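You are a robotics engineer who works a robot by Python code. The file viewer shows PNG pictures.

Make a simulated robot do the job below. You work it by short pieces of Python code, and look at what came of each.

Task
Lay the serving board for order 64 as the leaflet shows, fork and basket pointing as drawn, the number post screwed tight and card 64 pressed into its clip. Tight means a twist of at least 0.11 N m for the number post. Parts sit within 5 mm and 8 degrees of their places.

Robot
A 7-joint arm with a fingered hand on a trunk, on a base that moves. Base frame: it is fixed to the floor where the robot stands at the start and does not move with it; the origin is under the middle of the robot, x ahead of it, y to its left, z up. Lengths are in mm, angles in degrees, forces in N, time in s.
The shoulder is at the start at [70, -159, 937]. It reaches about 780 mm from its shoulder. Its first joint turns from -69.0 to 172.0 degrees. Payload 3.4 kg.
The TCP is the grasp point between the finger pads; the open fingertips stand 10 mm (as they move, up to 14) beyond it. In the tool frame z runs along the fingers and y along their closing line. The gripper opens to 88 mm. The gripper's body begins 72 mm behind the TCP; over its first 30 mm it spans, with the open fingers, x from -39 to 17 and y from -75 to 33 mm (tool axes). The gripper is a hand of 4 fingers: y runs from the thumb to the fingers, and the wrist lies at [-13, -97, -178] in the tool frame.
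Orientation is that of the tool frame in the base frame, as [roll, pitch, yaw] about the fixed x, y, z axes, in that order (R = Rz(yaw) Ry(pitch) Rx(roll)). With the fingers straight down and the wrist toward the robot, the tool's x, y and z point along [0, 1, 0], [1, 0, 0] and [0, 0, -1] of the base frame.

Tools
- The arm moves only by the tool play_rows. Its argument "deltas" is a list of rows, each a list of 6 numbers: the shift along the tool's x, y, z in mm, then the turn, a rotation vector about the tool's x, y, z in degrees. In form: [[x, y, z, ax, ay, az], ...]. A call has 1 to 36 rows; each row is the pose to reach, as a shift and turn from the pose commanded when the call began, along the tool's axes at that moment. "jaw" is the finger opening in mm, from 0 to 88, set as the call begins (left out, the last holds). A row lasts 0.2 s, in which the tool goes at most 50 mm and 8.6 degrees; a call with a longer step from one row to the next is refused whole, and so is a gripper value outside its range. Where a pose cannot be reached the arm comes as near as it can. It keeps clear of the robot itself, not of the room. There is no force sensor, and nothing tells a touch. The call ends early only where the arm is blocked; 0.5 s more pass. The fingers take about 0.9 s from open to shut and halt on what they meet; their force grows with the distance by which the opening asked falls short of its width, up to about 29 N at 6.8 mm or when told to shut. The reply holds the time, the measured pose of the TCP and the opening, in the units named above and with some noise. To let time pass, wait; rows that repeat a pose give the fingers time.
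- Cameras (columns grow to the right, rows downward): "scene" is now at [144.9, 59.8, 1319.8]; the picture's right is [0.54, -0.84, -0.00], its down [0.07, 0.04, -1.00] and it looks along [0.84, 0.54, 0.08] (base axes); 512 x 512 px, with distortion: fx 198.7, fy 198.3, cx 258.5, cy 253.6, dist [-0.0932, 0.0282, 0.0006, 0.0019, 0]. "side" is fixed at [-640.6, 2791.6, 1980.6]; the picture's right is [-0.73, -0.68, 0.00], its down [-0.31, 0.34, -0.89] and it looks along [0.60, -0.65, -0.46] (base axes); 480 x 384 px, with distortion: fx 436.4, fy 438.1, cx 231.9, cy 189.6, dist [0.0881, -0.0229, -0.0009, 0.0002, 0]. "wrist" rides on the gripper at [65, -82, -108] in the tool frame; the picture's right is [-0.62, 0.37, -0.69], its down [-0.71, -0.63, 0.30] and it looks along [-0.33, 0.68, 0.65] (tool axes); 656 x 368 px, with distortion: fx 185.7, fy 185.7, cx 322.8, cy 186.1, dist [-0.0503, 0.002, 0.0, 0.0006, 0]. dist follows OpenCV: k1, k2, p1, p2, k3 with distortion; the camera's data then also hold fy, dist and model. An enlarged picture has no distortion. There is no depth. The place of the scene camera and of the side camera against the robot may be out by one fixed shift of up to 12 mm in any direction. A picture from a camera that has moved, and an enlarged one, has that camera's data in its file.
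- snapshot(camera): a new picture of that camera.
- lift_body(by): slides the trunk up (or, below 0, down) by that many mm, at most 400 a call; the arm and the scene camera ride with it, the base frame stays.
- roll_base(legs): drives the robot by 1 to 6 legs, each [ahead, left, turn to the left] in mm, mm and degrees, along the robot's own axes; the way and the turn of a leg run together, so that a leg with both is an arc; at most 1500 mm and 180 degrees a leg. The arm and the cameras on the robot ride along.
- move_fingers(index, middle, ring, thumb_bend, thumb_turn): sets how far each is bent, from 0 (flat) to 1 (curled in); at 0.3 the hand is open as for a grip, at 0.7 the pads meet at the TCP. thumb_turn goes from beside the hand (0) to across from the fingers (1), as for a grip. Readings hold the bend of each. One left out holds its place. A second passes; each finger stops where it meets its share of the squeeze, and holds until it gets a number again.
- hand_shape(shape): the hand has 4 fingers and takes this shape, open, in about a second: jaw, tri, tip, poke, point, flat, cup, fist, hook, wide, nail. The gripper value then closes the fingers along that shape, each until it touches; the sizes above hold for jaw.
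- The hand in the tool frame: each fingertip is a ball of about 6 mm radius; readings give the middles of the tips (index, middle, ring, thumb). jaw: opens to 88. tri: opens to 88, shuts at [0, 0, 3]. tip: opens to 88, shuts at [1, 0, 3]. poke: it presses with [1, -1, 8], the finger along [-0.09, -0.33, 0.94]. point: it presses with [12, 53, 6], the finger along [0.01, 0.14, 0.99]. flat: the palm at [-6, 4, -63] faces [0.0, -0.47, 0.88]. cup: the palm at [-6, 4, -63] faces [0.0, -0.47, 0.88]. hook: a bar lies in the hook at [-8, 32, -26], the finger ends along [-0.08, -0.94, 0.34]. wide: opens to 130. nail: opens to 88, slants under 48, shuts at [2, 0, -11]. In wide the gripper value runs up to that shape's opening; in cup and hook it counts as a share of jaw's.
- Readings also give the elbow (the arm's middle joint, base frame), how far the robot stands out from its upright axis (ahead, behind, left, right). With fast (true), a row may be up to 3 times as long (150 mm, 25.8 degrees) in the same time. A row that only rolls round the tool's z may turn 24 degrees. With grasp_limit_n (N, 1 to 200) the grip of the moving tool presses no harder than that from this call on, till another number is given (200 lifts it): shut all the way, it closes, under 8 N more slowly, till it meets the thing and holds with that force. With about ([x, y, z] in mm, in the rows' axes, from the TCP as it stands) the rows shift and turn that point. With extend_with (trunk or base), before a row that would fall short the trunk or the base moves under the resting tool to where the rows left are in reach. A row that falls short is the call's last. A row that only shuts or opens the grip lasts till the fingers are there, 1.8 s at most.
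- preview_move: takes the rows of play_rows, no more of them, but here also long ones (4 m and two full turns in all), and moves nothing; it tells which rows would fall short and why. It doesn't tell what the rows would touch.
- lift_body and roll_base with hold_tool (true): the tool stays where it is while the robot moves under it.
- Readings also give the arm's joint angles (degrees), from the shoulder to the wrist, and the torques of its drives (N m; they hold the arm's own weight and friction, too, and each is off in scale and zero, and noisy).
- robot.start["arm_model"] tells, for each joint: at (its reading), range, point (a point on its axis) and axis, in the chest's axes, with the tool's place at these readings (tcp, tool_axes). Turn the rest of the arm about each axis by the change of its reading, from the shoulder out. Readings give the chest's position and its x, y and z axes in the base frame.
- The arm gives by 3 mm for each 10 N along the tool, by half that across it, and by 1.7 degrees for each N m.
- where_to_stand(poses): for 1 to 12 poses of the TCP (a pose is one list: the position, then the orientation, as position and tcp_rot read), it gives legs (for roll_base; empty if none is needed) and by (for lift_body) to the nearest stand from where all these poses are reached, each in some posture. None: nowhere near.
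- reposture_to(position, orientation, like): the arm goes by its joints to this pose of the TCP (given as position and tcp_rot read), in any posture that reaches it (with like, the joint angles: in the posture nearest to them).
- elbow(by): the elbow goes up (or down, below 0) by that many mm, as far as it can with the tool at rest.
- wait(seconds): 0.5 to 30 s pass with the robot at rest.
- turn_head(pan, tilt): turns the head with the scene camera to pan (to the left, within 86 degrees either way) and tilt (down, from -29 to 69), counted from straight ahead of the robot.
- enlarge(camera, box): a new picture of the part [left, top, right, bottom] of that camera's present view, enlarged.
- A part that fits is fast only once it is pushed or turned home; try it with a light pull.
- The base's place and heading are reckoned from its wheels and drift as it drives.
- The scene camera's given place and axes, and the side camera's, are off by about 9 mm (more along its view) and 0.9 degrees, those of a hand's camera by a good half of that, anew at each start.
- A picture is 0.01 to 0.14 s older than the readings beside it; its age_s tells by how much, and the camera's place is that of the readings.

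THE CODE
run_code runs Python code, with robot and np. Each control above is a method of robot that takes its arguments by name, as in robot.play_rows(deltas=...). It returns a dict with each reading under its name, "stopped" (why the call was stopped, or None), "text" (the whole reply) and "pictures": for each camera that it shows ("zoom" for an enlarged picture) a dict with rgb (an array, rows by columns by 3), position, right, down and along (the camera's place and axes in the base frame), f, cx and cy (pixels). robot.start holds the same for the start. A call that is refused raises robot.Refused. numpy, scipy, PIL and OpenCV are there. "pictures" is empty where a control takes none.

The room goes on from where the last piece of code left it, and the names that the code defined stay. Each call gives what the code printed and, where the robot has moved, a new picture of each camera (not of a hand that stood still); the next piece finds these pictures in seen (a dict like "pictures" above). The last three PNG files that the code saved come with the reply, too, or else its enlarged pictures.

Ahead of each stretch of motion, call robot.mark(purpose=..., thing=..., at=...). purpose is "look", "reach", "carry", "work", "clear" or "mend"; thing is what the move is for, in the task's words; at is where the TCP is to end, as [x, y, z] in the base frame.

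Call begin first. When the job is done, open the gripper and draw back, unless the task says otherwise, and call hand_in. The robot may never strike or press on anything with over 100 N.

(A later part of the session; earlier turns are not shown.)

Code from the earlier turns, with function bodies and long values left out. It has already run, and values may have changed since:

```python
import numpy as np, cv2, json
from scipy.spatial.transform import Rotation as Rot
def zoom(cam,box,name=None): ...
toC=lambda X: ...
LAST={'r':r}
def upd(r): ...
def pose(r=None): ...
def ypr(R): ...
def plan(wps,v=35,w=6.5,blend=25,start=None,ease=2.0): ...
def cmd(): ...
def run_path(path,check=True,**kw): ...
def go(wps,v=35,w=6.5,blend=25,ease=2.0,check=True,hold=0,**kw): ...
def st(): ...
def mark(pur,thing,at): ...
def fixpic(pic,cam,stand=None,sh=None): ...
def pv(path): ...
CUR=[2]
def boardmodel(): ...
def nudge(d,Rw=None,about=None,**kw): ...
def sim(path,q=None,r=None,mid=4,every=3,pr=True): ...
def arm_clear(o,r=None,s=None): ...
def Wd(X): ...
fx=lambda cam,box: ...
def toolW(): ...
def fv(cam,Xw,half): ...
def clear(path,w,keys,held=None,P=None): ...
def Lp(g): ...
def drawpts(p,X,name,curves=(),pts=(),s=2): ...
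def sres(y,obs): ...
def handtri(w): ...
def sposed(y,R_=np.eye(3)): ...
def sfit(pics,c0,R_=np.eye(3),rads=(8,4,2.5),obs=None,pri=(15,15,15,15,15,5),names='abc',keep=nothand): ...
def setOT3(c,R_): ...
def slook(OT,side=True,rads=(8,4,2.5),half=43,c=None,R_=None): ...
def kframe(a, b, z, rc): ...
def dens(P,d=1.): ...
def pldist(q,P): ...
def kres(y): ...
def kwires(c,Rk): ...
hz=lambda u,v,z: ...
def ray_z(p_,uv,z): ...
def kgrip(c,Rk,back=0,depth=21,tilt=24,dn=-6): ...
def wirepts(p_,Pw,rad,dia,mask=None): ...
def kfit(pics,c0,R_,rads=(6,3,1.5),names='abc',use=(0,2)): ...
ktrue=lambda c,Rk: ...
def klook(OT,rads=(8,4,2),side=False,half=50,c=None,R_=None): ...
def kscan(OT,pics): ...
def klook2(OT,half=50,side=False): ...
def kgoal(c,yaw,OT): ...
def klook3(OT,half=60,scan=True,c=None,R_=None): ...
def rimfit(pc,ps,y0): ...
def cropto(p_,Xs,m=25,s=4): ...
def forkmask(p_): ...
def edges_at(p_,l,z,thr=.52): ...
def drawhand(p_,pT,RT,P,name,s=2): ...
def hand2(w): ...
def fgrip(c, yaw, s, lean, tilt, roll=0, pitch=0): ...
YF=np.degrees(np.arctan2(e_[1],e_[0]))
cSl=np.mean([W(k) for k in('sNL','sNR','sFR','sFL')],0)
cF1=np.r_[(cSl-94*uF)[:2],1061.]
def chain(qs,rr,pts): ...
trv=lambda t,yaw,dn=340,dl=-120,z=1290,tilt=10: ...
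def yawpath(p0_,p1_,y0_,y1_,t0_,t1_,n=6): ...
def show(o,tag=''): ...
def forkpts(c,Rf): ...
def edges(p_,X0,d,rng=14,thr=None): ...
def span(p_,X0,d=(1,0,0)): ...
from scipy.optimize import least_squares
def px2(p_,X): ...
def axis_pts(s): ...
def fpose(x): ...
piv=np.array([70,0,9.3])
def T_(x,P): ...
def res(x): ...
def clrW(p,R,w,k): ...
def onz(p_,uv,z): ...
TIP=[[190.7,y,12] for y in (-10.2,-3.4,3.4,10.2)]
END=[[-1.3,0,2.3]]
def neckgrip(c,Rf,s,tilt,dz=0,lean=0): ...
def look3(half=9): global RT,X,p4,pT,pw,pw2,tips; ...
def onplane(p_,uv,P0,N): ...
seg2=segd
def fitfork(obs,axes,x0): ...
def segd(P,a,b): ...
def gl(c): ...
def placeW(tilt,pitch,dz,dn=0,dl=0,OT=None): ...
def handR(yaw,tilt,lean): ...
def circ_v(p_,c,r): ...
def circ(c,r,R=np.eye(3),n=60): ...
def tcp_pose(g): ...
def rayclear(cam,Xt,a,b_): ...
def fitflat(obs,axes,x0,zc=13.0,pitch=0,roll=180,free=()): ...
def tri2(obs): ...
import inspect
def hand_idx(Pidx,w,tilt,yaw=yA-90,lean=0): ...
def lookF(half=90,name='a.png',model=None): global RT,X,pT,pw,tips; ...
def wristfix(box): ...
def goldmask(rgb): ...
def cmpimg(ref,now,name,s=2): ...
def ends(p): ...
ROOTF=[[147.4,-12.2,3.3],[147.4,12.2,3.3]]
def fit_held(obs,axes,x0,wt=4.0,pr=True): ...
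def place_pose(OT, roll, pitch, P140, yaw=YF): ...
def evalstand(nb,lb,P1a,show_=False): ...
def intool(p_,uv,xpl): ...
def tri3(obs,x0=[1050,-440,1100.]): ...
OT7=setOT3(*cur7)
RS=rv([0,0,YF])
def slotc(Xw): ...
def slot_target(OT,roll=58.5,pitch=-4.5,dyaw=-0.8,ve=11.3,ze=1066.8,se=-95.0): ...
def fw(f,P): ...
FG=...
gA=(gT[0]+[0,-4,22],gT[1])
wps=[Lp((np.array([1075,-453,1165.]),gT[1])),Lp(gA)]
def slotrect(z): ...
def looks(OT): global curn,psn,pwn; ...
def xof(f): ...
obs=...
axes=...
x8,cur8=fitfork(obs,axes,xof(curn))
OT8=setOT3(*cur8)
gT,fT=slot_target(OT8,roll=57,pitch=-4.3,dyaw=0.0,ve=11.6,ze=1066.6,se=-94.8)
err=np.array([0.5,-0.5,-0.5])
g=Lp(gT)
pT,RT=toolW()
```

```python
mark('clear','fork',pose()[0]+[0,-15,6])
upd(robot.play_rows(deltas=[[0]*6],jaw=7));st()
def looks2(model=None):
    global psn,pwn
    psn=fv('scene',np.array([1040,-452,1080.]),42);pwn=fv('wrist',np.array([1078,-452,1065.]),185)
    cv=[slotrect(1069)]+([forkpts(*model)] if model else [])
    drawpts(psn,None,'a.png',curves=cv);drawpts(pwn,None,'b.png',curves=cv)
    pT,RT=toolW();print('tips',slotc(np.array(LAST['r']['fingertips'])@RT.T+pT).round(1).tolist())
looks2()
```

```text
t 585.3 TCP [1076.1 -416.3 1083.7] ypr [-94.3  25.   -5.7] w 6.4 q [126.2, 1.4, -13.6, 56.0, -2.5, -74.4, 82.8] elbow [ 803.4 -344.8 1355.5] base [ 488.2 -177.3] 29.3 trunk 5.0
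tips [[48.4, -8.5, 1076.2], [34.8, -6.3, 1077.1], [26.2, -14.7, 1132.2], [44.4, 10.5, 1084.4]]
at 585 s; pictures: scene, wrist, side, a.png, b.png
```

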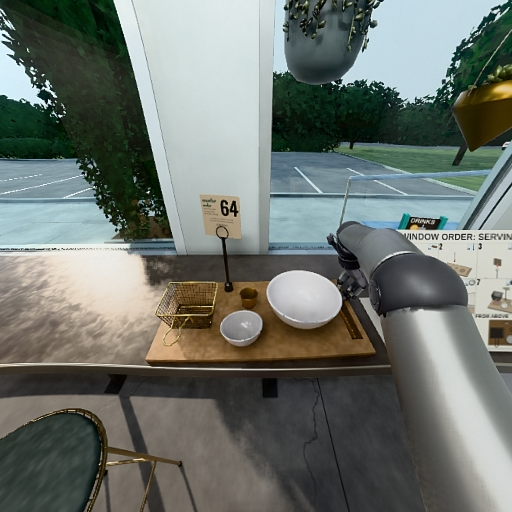

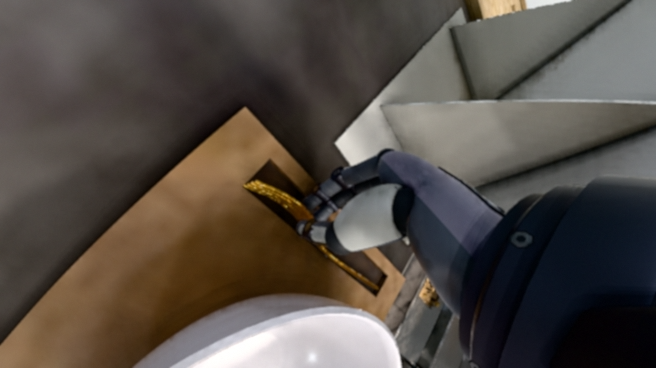

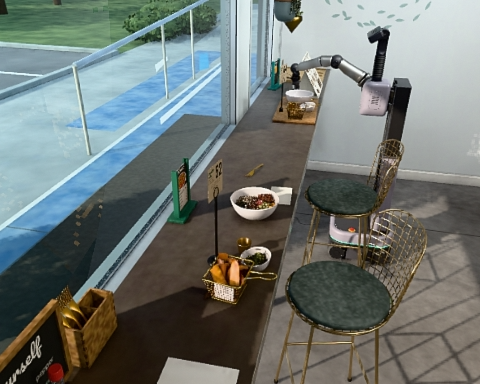

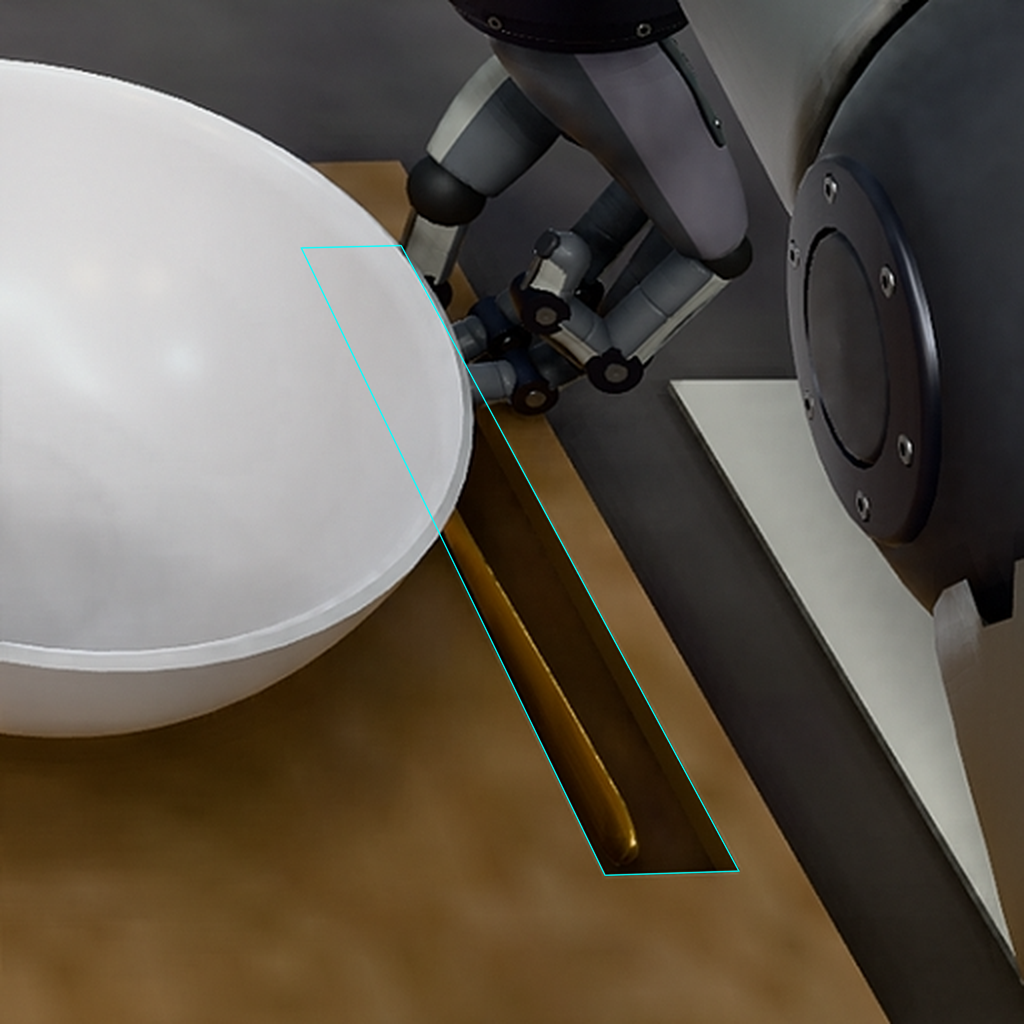

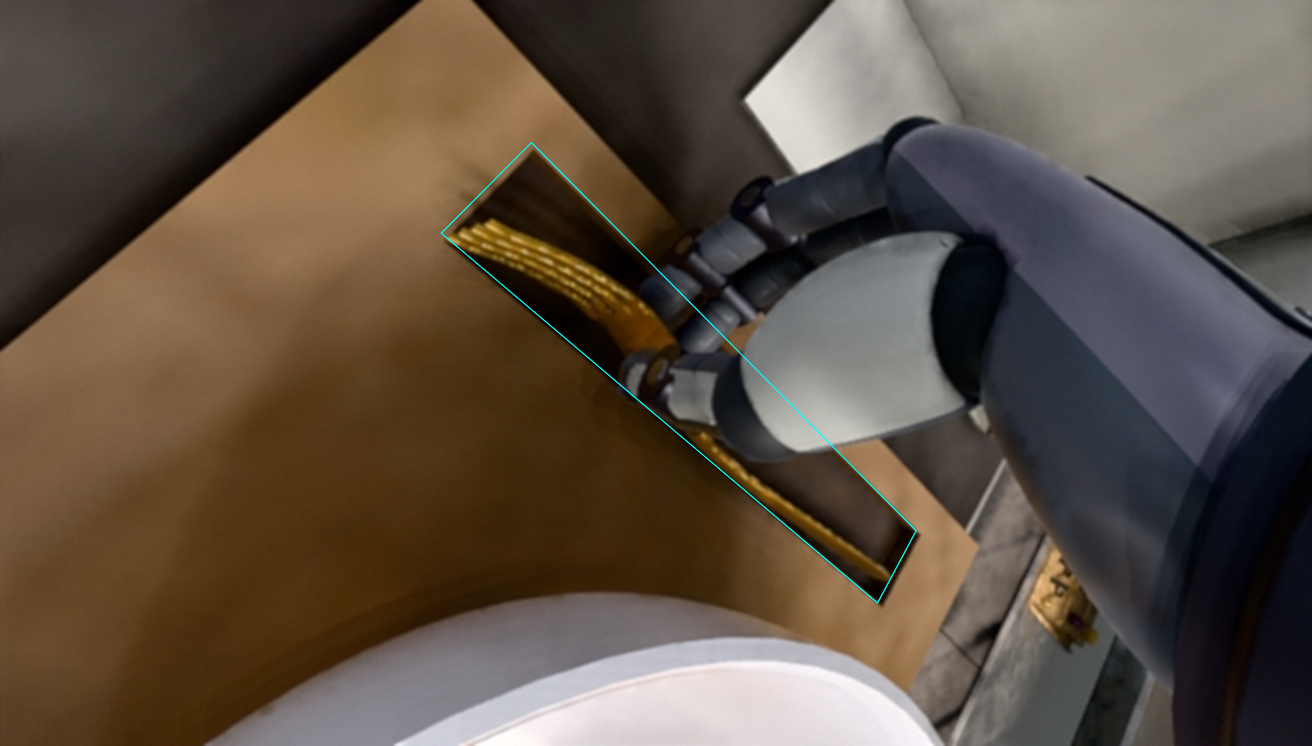

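```python
pw9=fv('wrist',np.array([1112,-448,1075.]),62);drawpts(pw9,None,'c.png')
pw9b=fv('wrist',np.array([1000,-448,1068.]),45);drawpts(pw9b,None,'b.png')
```

```text
at 585 s; pictures: c.png, b.png
```

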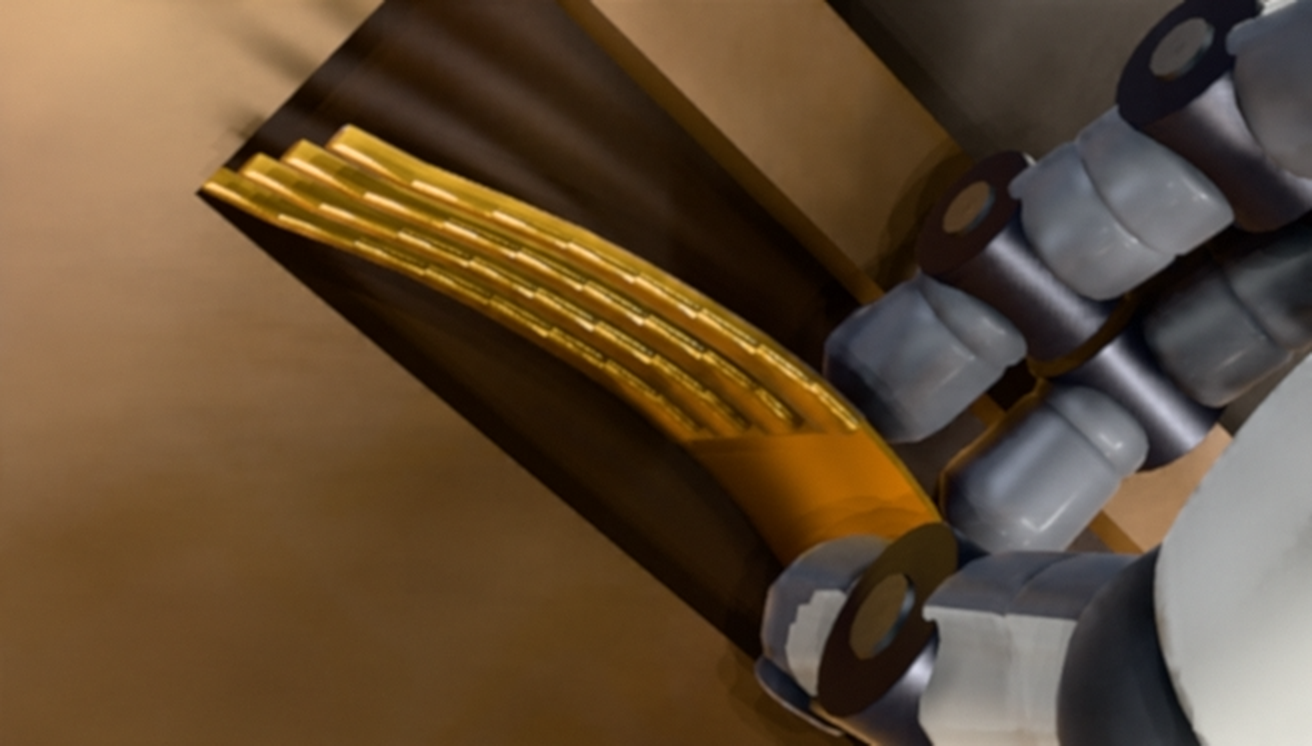

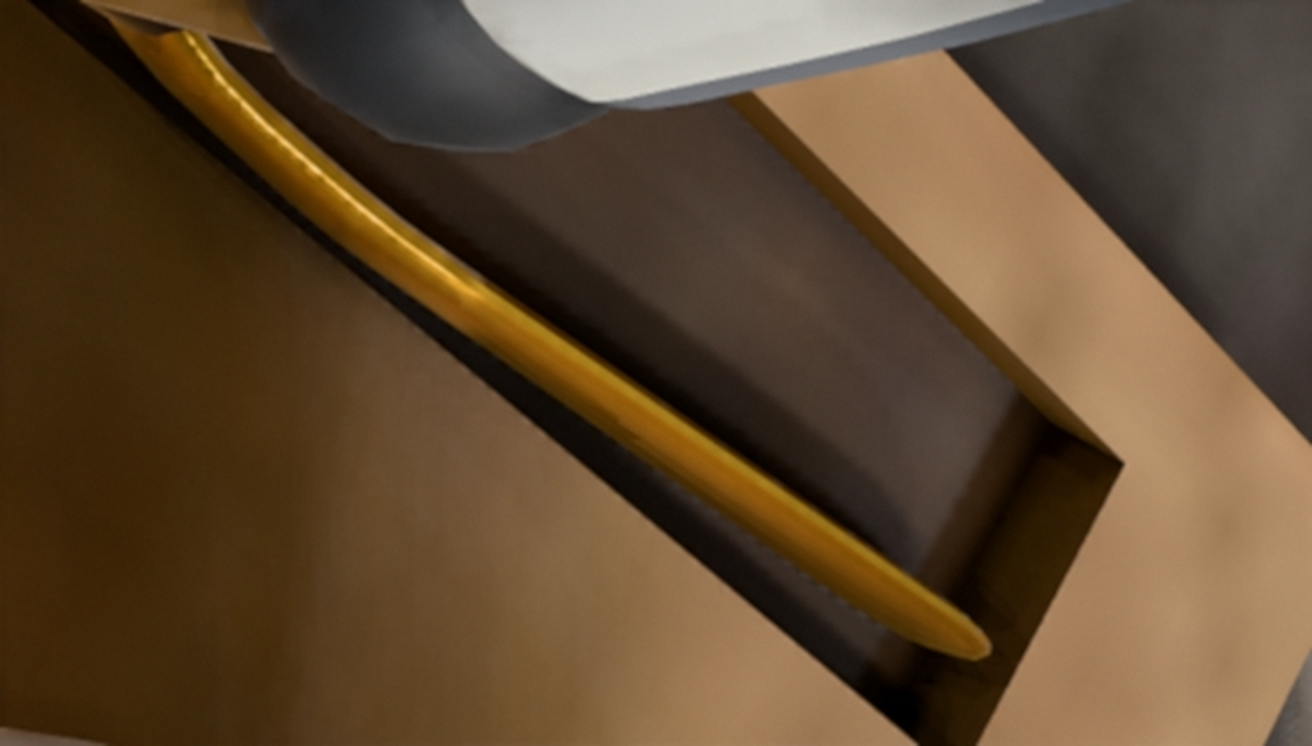

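```python
obs=[(psn,END,[(626,864)]),(pw9,TIP+ROOTF,[(330,143),(283,158),(240,172),(201,187),(862,430),(682,442)]),(pw9b,END,[(991,650)])]
axes=[(psn,(5,100),[(475,570),(520,660),(565,750),(600,812)]),(pw9b,(5,112),[(190,70),(300,185),(450,292),(620,408),(800,532)])]
def fitn(obs,axes,x0,extra=None):
    def res(x):
        r=[]
        for p_,P,uv in obs:
            Xp=T_(x,P);d=np.linalg.norm(Xp-toC(p_['position']),axis=1)[:,None]
            r+=list(((px2(p_,Xp)-np.array(uv,float))*d/(2*p_['f'])).ravel())
        for p_,sr,qs in axes:
            Xp=T_(x,axis_pts(np.linspace(*sr,60)));A=px2(p_,Xp);d=np.linalg.norm(Xp.mean(0)-toC(p_['position']))
            r+=[.6*seg2(A,np.array(q,float))*d/(2*p_['f']) for q in qs]
        if extra: r+=list(extra(x))
        return np.array(r)
    s_=least_squares(res,x0);x=s_.x;print(x,np.round(s_.fun,1));c_,R_=fpose(x);return x,(c_-R_@piv,R_)
x9,cur9=fitn(obs,axes,xof(curn)+[0,0,-2,0,2,-12])
print(slotc(fw(cur9,TIP+ROOTF+END+[[139,12.5,2.5],[91,2.9,11]])))
print('corner',slotc(onz(pw9,(196,192),1069)),slotc(onz(pw9b,(1124,462),1069)))
drawpts(pw9,None,'c.png',curves=[forkpts(*cur9),slotrect(1069),slotrect(1061)])
```

```text
[1023.4 -442.  1072.3   -0.1   -0.9  -75. ] [ 2.2 -0.4 -0.1 -0.6  0.2 -0.6  0.5 -0.7  0.7 -0.9 -1.2  2.1 -1.   1.8
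 -2.5  0.9 -0.   0.3  1.   0.9  0.3  0.3 -0.  -0.5 -0.6]
[[  95.9    8.3 1084.7]
 [  96.    10.1 1078.2]
 [  96.2   11.8 1071.6]
 [  96.3   13.6 1065. ]
 [  52.3    0.6 1083.7]
 [  52.9    6.9 1060.2]
 [ -96.     6.9 1069.3]
 [  44.5    6.4 1059.5]
 [  -3.5   13.5 1070.2]]
corner [[  96.8   15.3 1069. ]] [[-102.8  -14.9 1069. ]]
at 585 s; pictures: c.png
```

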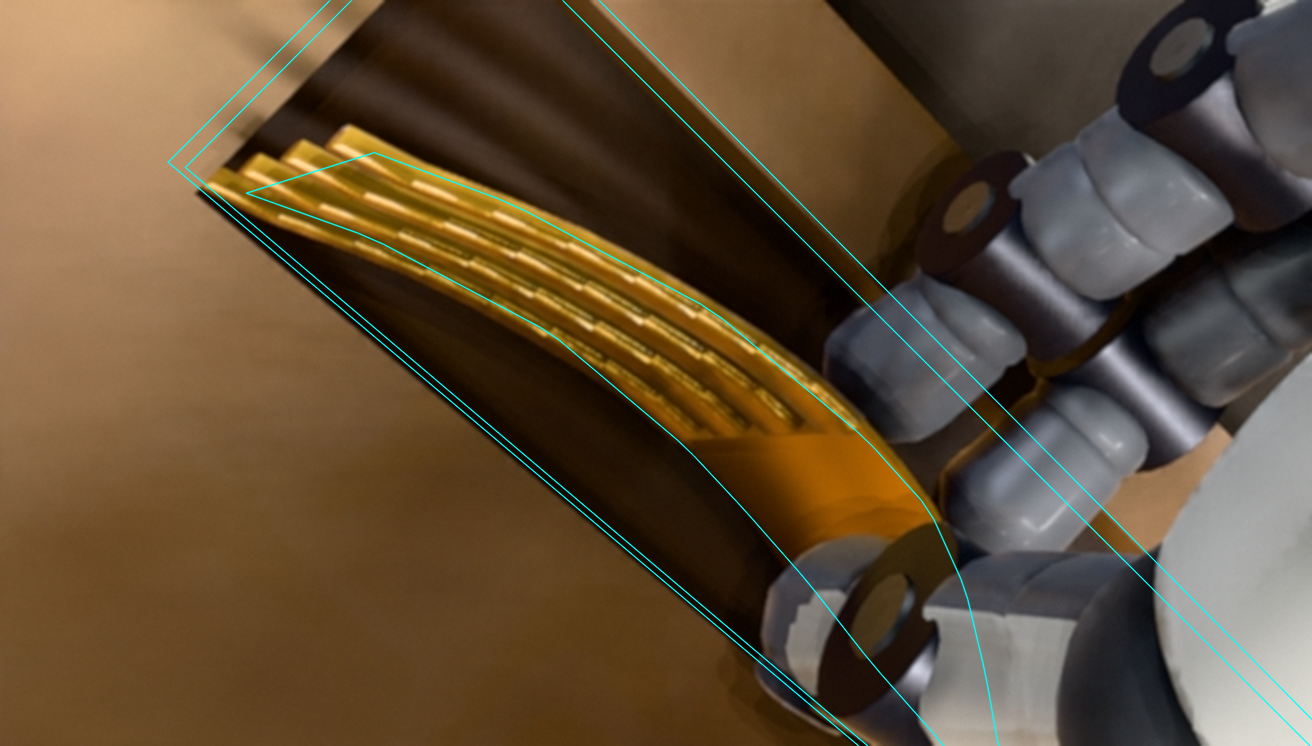

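```python
mark('work','fork',pose()[0]+[0,-13.5,1])
nudge([0.3,-13.5,1.0],v=3,ease=1.5,hold=1)
looks2()
pw9=fv('wrist',np.array([1112,-452,1070.]),66);drawpts(pw9,None,'c.png')
```

```text
t 587.2 TCP [1077.1 -428.4 1083.6] ypr [-94.3  25.   -5.7] w 5.9 q [125.9, 2.7, -14.2, 55.2, -2.9, -74.6, 81.5] elbow [ 802.6 -353.4 1353. ] base [ 488.2 -177.3] 29.3 trunk 5.0
tips [[49.1, -20.6, 1076.1], [35.5, -18.5, 1077.0], [26.1, -25.4, 1131.4], [45.1, -1.7, 1084.3]]
at 587 s; pictures: scene, wrist, side, a.png, b.png, c.png
```

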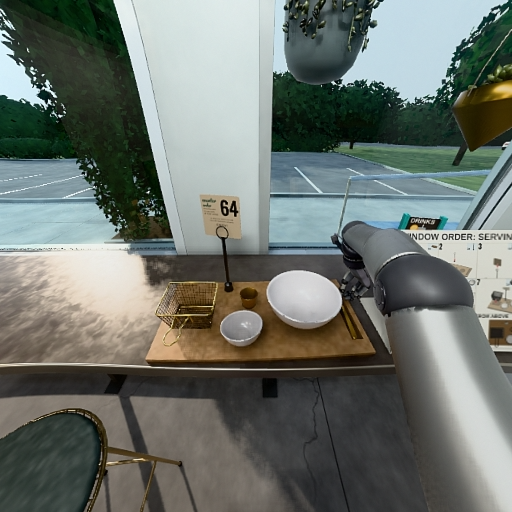

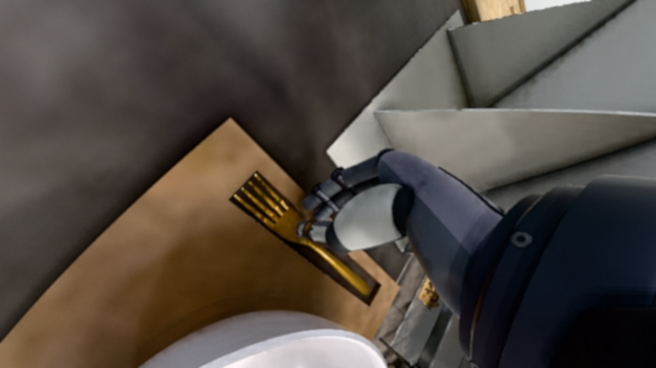

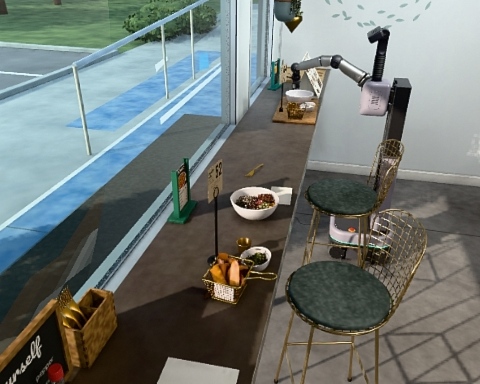

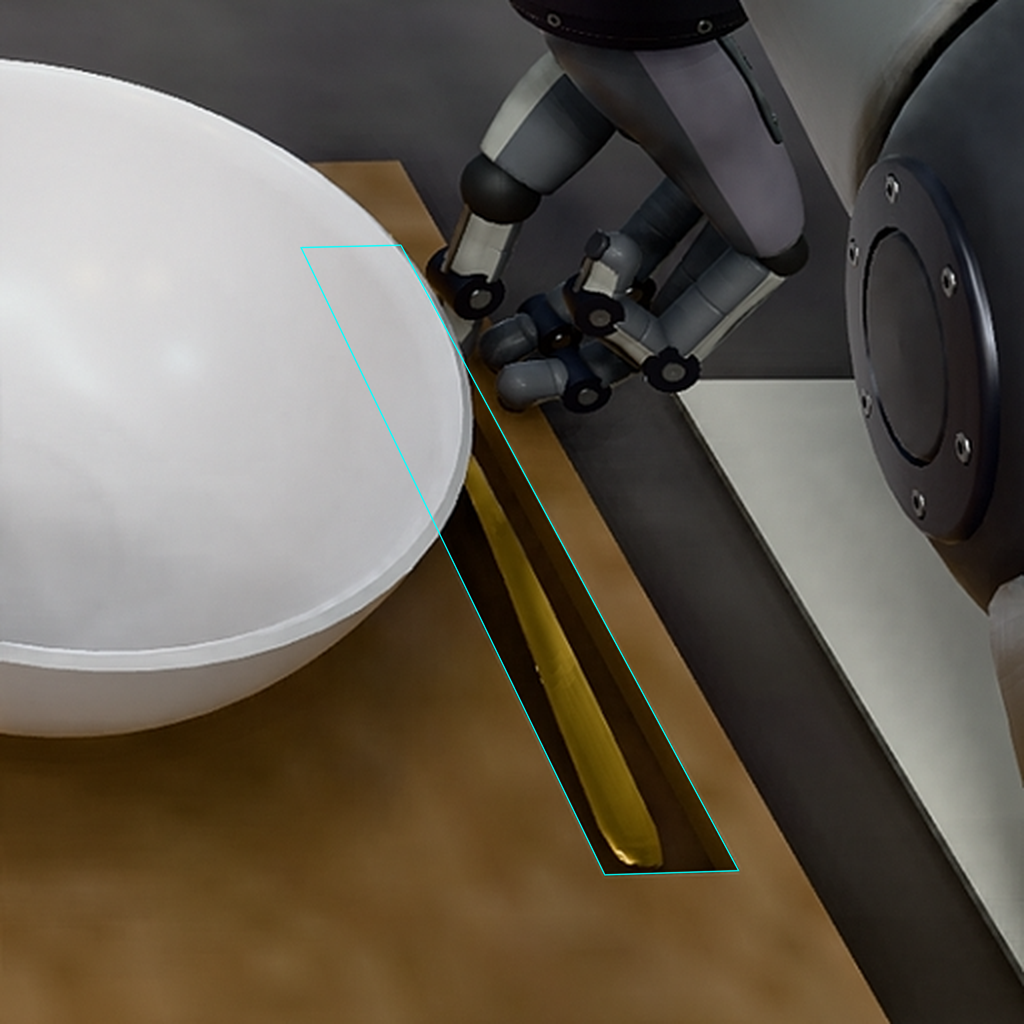

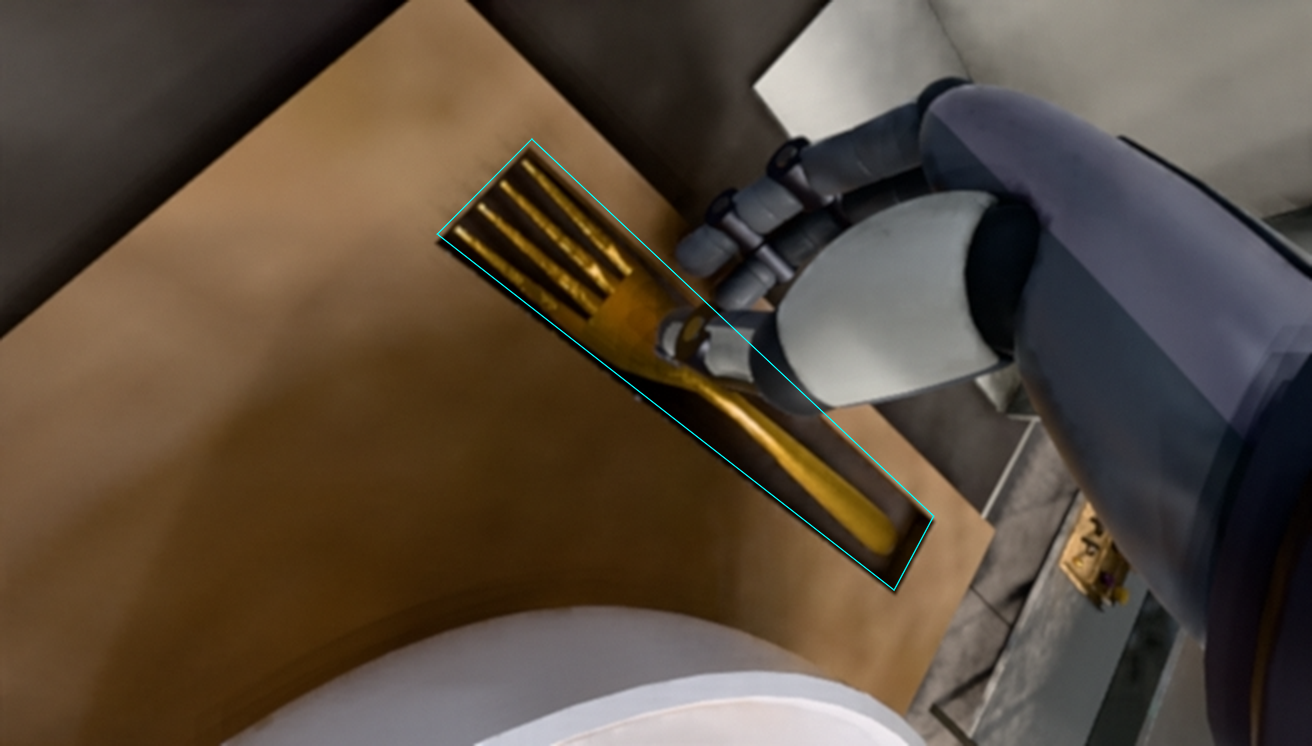

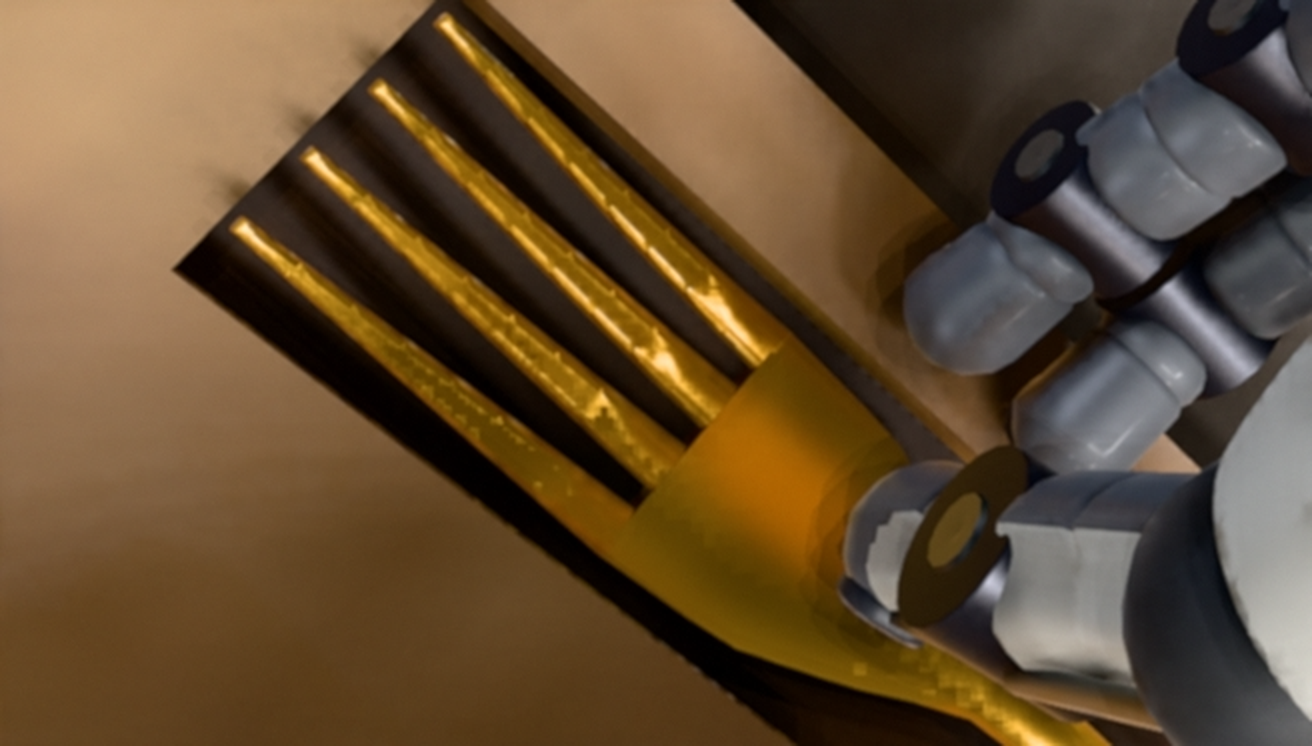

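```python
obs=[(psn,END,[(642,868)]),(pw9,TIP+ROOTF,[(440,18),(374,85),(305,153),(235,224),(790,337),(606,560)]),(pwn,END,[(893,552)])]
axes=[(psn,(5,100),[(490,510),(530,600),(575,710),(620,815)]),(pwn,(5,112),[(715,395),(760,435),(810,478),(860,523)])]
x10,cur10=fitn(obs,axes,np.r_[cF1+[70,2,9.3],YF,0,0])
print(slotc(fw(cur10,TIP+ROOTF+END+[[94.7,0,6]])))
print('corner',slotc(onz(pw9,(172,269),1069)),slotc(onz(pwn,(934,520),1069)),slotc(onz(pwn,(894,594),1069)))
pT,RT=toolW()
wps=[Lp((pT+[0,2,30],RT)),Lp((np.array([1040,-440,1200.]),RT)),Lp((np.array([900,-425,1225.]),RT)),Lp((np.array([820,-425,1215.]),RT))]
path3=plan(wps,v=32,w=5,blend=45,start=cmd(),ease=3)
o3=sim(path3,pr=False);show(o3);print(arm_clear(o3))
clear(path3,1,['leaf','big'],P=hand2(6));clear(path3,1,['leaf','big'],P=hand2(40))
print([Wd(p).round().tolist() for p,R in path3]);print(pv(path3))
```

```text
[1024.8 -450.9 1070.7    0.6    1.     1.2] [-0.5  0.2 -0.3 -0.3 -0.4 -0.4 -0.3 -0.4 -0.4 -0.4  1.   0.8  0.7  0.8
  0.8 -0.3 -1.  -0.9 -0.4 -0.4  0.6  0.7  0.5  0.5]
[[  97.2   -9.2 1071.2]
 [  97.3   -2.4 1071.3]
 [  97.4    4.4 1071.5]
 [  97.5   11.2 1071.6]
 [  53.7  -10.4 1063.2]
 [  54.1   14.  1063.7]
 [ -94.8    3.9 1064.9]
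 [   1.2    2.5 1067. ]]
corner [[  97.5   16.3 1069. ]] [[-100.2  -13.5 1069. ]] [[ -99.9   15.6 1069. ]]
 n 15 end [165.  -4. -19. 100.  -4. -87.  73.] err [0, 0, 0, 0, 0, 0, 0, 0, 0, 21, 41, 60, 75, 84, 87] margin [  5.  19. 128.  44. 159.  28.  90.]
[36, 36, 39, 49, 66, 85, 101, 119, 139, 138, 134, 128, 122, 119, 118]
leaf [47, 46, 46, 36, 23, 24, 27, 41, 64, 89, 114, 136, 153, 164, 168]
big [34, 30, 24, 17, 31, 45, 54, 62, 73, 88, 104, 122, 138, 149, 153]
leaf [47, 46, 46, 36, 23, 24, 27, 41, 60, 83, 106, 128, 146, 157, 161]
big [23, 19, 11, 13, 36, 48, 56, 64, 76, 91, 106, 123, 139, 149, 153]
[[1091.0, -464.0, 1090.0], [1089.0, -462.0, 1104.0], [1083.0, -458.0, 1126.0], [1070.0, -452.0, 1151.0], [1054.0, -446.0, 1176.0], [1035.0, -441.0, 1195.0], [1009.0, -437.0, 1205.0], [981.0, -434.0, 1211.0], [952.0, -431.0, 1216.0], [922.0, -428.0, 1220.0], [893.0, -426.0, 1222.0], [864.0, -425.0, 1220.0], [839.0, -425.0, 1217.0], [825.0, -425.0, 1216.0], [820.0, -425.0, 1215.0]]
every row is in reach
at 587 s; pictures: scene, wrist, side
```

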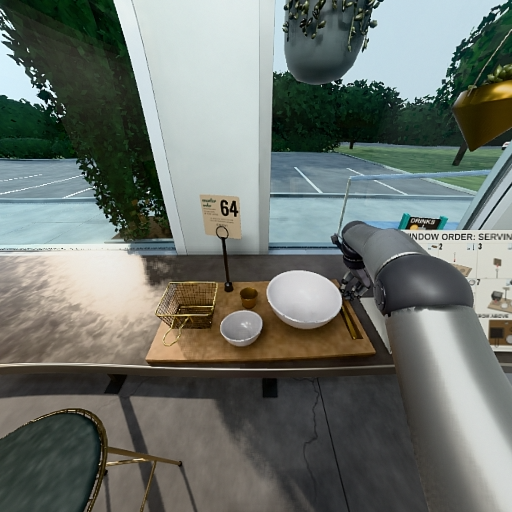

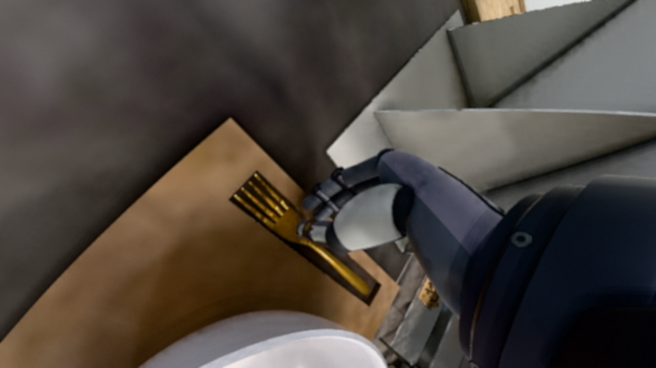

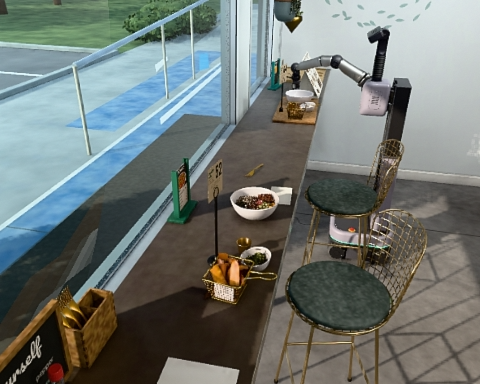

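```python
RE=handR(-90,20,15)
wA=[Lp((pT+[-1,1,45],RT)),Lp((np.array([1085,-445,1180.]),RT)),Lp((np.array([1050,-420,1215.]),RT))]
pA=plan(wA,v=26,w=5,blend=35,start=cmd(),ease=2)
pB=plan([Lp((np.array([880,-410,1235.]),RE))],v=34,w=5,start=pA[-1],ease=2)
o3=sim(pA+pB,pr=False);show(o3);print(arm_clear(o3))
clear(pA,1,['leaf','big'],P=hand2(6));clear(pB,1,['leaf','big','card'],P=hand2(88))
print([Wd(a[2]).round().tolist() for a in o3][-1],[Wd(a[3]).round().tolist() for a in o3][-1]);print(pv(pA+pB))
```

```text
n 16 end [162.  -5. -13.  88.  -5. -81.  81.] err [0, 0, 0, 0, 0, 0, 0, 0, 0, 0, 0, 29, 57, 86, 107, 114] margin [  8.  18. 133.  48. 159.  27.  87.]
[35, 35, 41, 56, 74, 92, 106, 111, 114, 125, 145, 144, 143, 141, 139, 138]
leaf [47, 45, 45, 46, 38, 37, 42, 44]
big [34, 32, 27, 25, 36, 46, 56, 60]
leaf [39, 35, 38, 52, 72, 93, 110, 116]
big [57, 60, 66, 76, 88, 104, 117, 121]
card [210, 209, 213, 222, 237, 257, 274, 280]
[689.0, -350.0, 1469.0] [973.0, -412.0, 1424.0]
every row is in reach
at 587 s; pictures: scene, wrist, side
```

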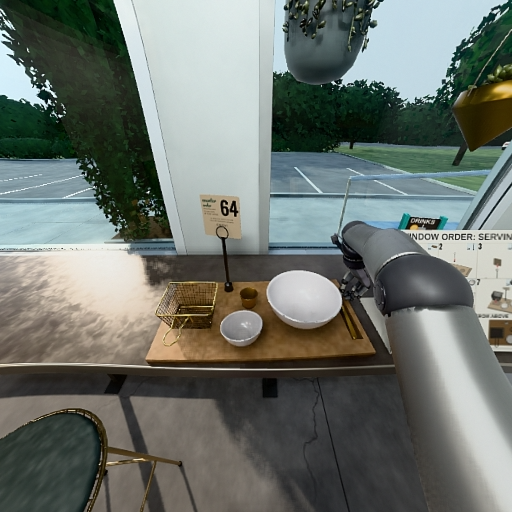

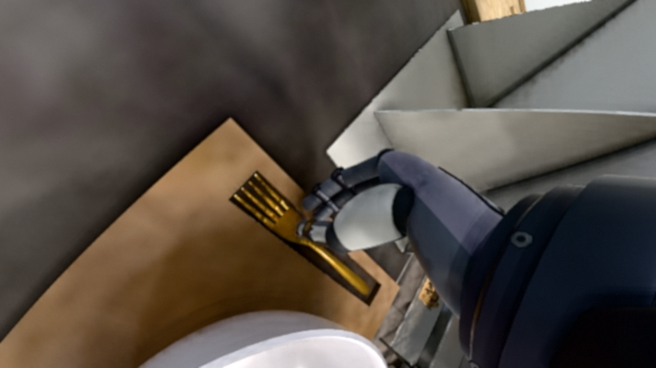

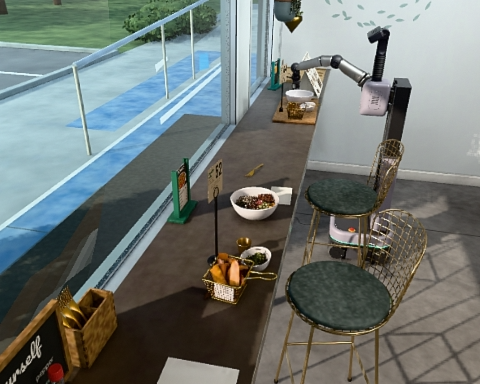

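```python
oA=sim(pA,pr=False)
for P_,t_,l_ in [([930,-420,1230],20,0),([930,-420,1230],10,10),([900,-420,1200],10,0),([900,-420,1220],20,-10),([930,-430,1210],20,10),([900,-440,1190],0,10)]:
    pB=plan([Lp((np.array(P_,float),handR(-90,t_,l_)))],v=34,w=5,start=pA[-1],ease=2)
    o=sim(pB,q=oA[-1][0],pr=False);show(o,str((P_,t_,l_)))
    clear(pB,1,['leaf','big'],P=hand2(88))
```

```text
([930, -420, 1230], 20, 0) n 6 end [167.  -7. -11.  94.  -8. -77.  83.] err [0, 0, 0, 0, 19, 25] margin [  3.  16. 136.  50. 156.  29.  88.]
leaf [38, 33, 36, 51, 68, 73]
big [58, 62, 70, 82, 94, 98]
([930, -420, 1230], 10, 10) n 7 end [166. -10.  -7.  95. -16. -72.  93.] err [0, 0, 0, 0, 25, 44, 50] margin [  4.  13. 135.  49. 148.  30.  79.]
leaf [39, 34, 34, 44, 59, 72, 77]
big [58, 62, 70, 80, 87, 89, 91]
([900, -420, 1200], 10, 0) n 7 end [165. -10.  -7. 100. -16. -74.  92.] err [0, 0, 0, 0, 23, 40, 46] margin [  5.  13. 136.  44. 148.  29.  80.]
leaf [39, 33, 34, 47, 65, 80, 86]
big [57, 58, 63, 69, 67, 74, 77]
([900, -420, 1220], 20, -10) n 7 end [167.  -7. -10.  96. -10. -83.  81.] err [0, 0, 0, 0, 0, 14, 19] margin [  3.  16. 136.  48. 154.  28.  89.]
leaf [39, 33, 35, 48, 68, 85, 91]
big [57, 59, 66, 77, 89, 96, 99]
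([930, -430, 1210], 20, 10) n 6 end [163.  -5. -14.  94.  -6. -70.  82.] err [0, 0, 0, 30, 52, 59] margin [  7.  18. 133.  50. 158.  30.  87.]
leaf [38, 31, 29, 41, 54, 58]
big [57, 59, 66, 77, 80, 82]
([900, -440, 1190], 0, 10) n 8 end [164. -12.  -3. 106. -30. -66. 110.] err [0, 0, 0, 0, 23, 44, 59, 63] margin [  6.  11. 135.  38. 134.  30.  62.]
leaf [38, 31, 27, 33, 44, 59, 71, 75]
big [57, 60, 66, 63, 56, 58, 65, 68]
at 587 s; pictures: none, as the robot has not moved
```

```python
gE=Lp((np.array([895,-420,1222.]),handR(-90,22,-18)))
pB=plan([gE],v=32,w=5,start=pA[-1],ease=2)
o=sim(pB,q=oA[-1][0],pr=False);show(o);clear(pB,1,['leaf','big'],P=hand2(88));print(arm_clear(o))
t=pv(pA+pB);print(t)
assert max(a[1] for a in o)<15 and t.startswith('every row')
mark('clear','fork',gE[0])
run_path(pA,check=False)
run_path(pB,check=False,jaw=88,grasp_limit_n=200);st()
```

```text
n 7 end [168.  -6. -10.  97. -10. -87.  80.] err 0 margin [  2.  17. 136.  47. 154.  28.  89.]
leaf [38, 33, 35, 50, 71, 89, 95]
big [57, 59, 67, 78, 92, 100, 103]
[112, 116, 124, 134, 146, 156, 159]
every row is in reach
t 591.2 TCP [ 877.8 -384.7 1221.8] ypr [-96.9  20.5 -19.3] w 81.7 q [167.1, -9.1, -12.8, 96.6, -7.3, -86.9, 76.7] elbow [ 649.2 -296.2 1474.3] base [ 488.2 -177.3] 29.3 trunk 5.0
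at 591 s; pictures: scene, wrist, side
```

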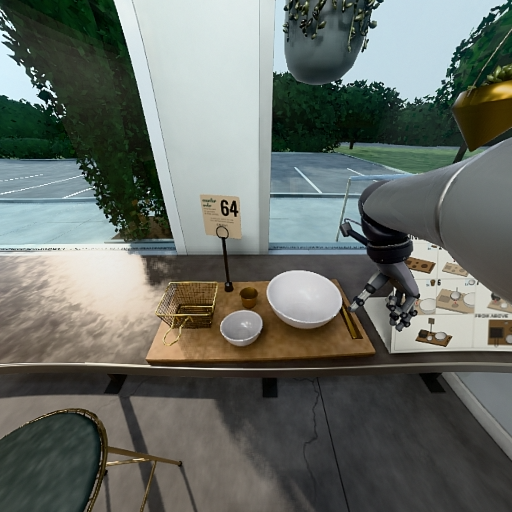

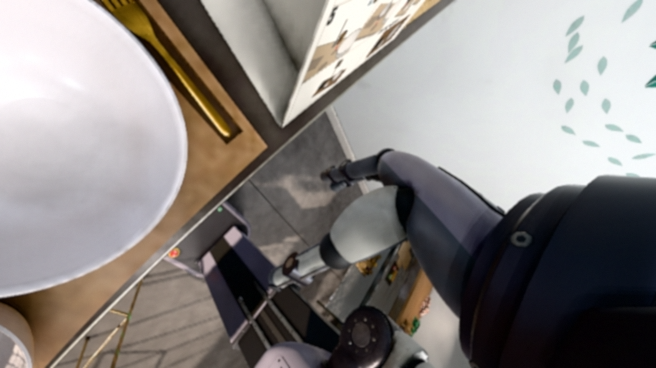

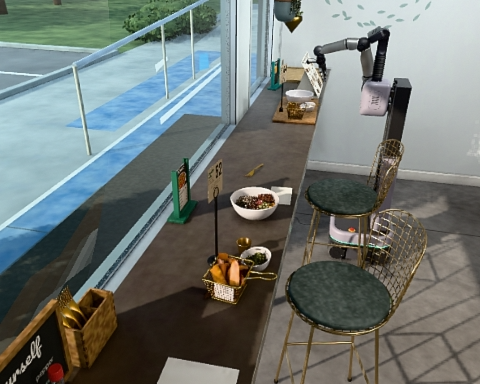

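```python
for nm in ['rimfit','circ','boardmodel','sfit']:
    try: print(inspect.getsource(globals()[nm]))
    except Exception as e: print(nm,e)
pA_=fx('scene',[140,180,385,385]);Xb,Nb=boardmodel()
drawpts(pA_,None,'a.png',pts=[Xb],curves=[forkpts(*cur10)])
pw_=fx('wrist',[60,0,330,170]);drawpts(pw_,None,'b.png',curves=[slotrect(1069),forkpts(*cur10)])
zoom('side',[255,40,345,130],'c.png')
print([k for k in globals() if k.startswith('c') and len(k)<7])
```

```text
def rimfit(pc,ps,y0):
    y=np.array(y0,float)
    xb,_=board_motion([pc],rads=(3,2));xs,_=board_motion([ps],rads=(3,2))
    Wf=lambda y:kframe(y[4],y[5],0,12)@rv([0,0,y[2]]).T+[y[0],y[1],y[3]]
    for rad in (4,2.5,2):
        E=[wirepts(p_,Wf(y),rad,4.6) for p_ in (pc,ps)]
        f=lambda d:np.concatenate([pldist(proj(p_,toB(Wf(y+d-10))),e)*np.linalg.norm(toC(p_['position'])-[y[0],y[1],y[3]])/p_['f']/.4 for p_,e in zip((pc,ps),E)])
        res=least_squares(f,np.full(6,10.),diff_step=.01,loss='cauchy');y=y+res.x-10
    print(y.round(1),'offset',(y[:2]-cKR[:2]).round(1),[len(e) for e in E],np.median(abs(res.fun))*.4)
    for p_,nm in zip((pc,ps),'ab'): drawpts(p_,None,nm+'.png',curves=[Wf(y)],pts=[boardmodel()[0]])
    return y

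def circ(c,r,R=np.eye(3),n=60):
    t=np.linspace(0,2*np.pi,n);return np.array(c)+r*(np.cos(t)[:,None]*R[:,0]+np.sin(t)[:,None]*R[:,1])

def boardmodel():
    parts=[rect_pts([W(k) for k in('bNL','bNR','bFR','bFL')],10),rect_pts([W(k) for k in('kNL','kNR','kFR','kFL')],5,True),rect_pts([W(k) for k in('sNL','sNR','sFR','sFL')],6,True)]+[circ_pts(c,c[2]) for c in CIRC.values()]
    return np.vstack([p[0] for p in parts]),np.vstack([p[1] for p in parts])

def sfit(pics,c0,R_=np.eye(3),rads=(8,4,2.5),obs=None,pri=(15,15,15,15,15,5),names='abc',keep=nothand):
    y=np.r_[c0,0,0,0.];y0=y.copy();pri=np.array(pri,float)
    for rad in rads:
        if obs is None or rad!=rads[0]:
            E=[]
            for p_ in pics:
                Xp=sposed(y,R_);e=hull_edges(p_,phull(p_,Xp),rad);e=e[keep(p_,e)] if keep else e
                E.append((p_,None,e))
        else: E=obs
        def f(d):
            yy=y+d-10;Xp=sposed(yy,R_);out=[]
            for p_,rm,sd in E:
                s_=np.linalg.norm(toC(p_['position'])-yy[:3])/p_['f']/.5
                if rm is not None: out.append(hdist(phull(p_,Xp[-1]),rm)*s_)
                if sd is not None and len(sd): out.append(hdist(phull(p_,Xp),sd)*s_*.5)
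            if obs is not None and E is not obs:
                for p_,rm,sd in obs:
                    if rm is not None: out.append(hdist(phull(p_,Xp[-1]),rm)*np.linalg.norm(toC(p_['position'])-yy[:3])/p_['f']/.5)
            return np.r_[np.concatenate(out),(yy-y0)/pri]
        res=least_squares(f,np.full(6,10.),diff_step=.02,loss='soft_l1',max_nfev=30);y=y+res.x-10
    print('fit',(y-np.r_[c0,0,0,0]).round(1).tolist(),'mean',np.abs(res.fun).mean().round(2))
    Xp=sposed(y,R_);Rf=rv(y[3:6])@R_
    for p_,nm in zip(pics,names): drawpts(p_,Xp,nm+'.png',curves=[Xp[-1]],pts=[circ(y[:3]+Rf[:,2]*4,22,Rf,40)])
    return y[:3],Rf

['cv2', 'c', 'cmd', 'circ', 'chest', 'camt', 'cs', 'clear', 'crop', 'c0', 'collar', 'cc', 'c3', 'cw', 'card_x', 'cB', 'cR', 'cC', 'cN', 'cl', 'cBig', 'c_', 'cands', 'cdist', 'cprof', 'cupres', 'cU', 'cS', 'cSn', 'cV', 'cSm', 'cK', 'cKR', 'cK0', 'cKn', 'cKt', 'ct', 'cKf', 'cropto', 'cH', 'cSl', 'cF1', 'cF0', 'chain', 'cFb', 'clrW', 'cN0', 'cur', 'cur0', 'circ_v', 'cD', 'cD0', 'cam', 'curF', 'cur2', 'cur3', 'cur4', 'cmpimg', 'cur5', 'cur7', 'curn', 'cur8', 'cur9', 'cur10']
at 595 s; pictures: a.png, b.png, c.png
```

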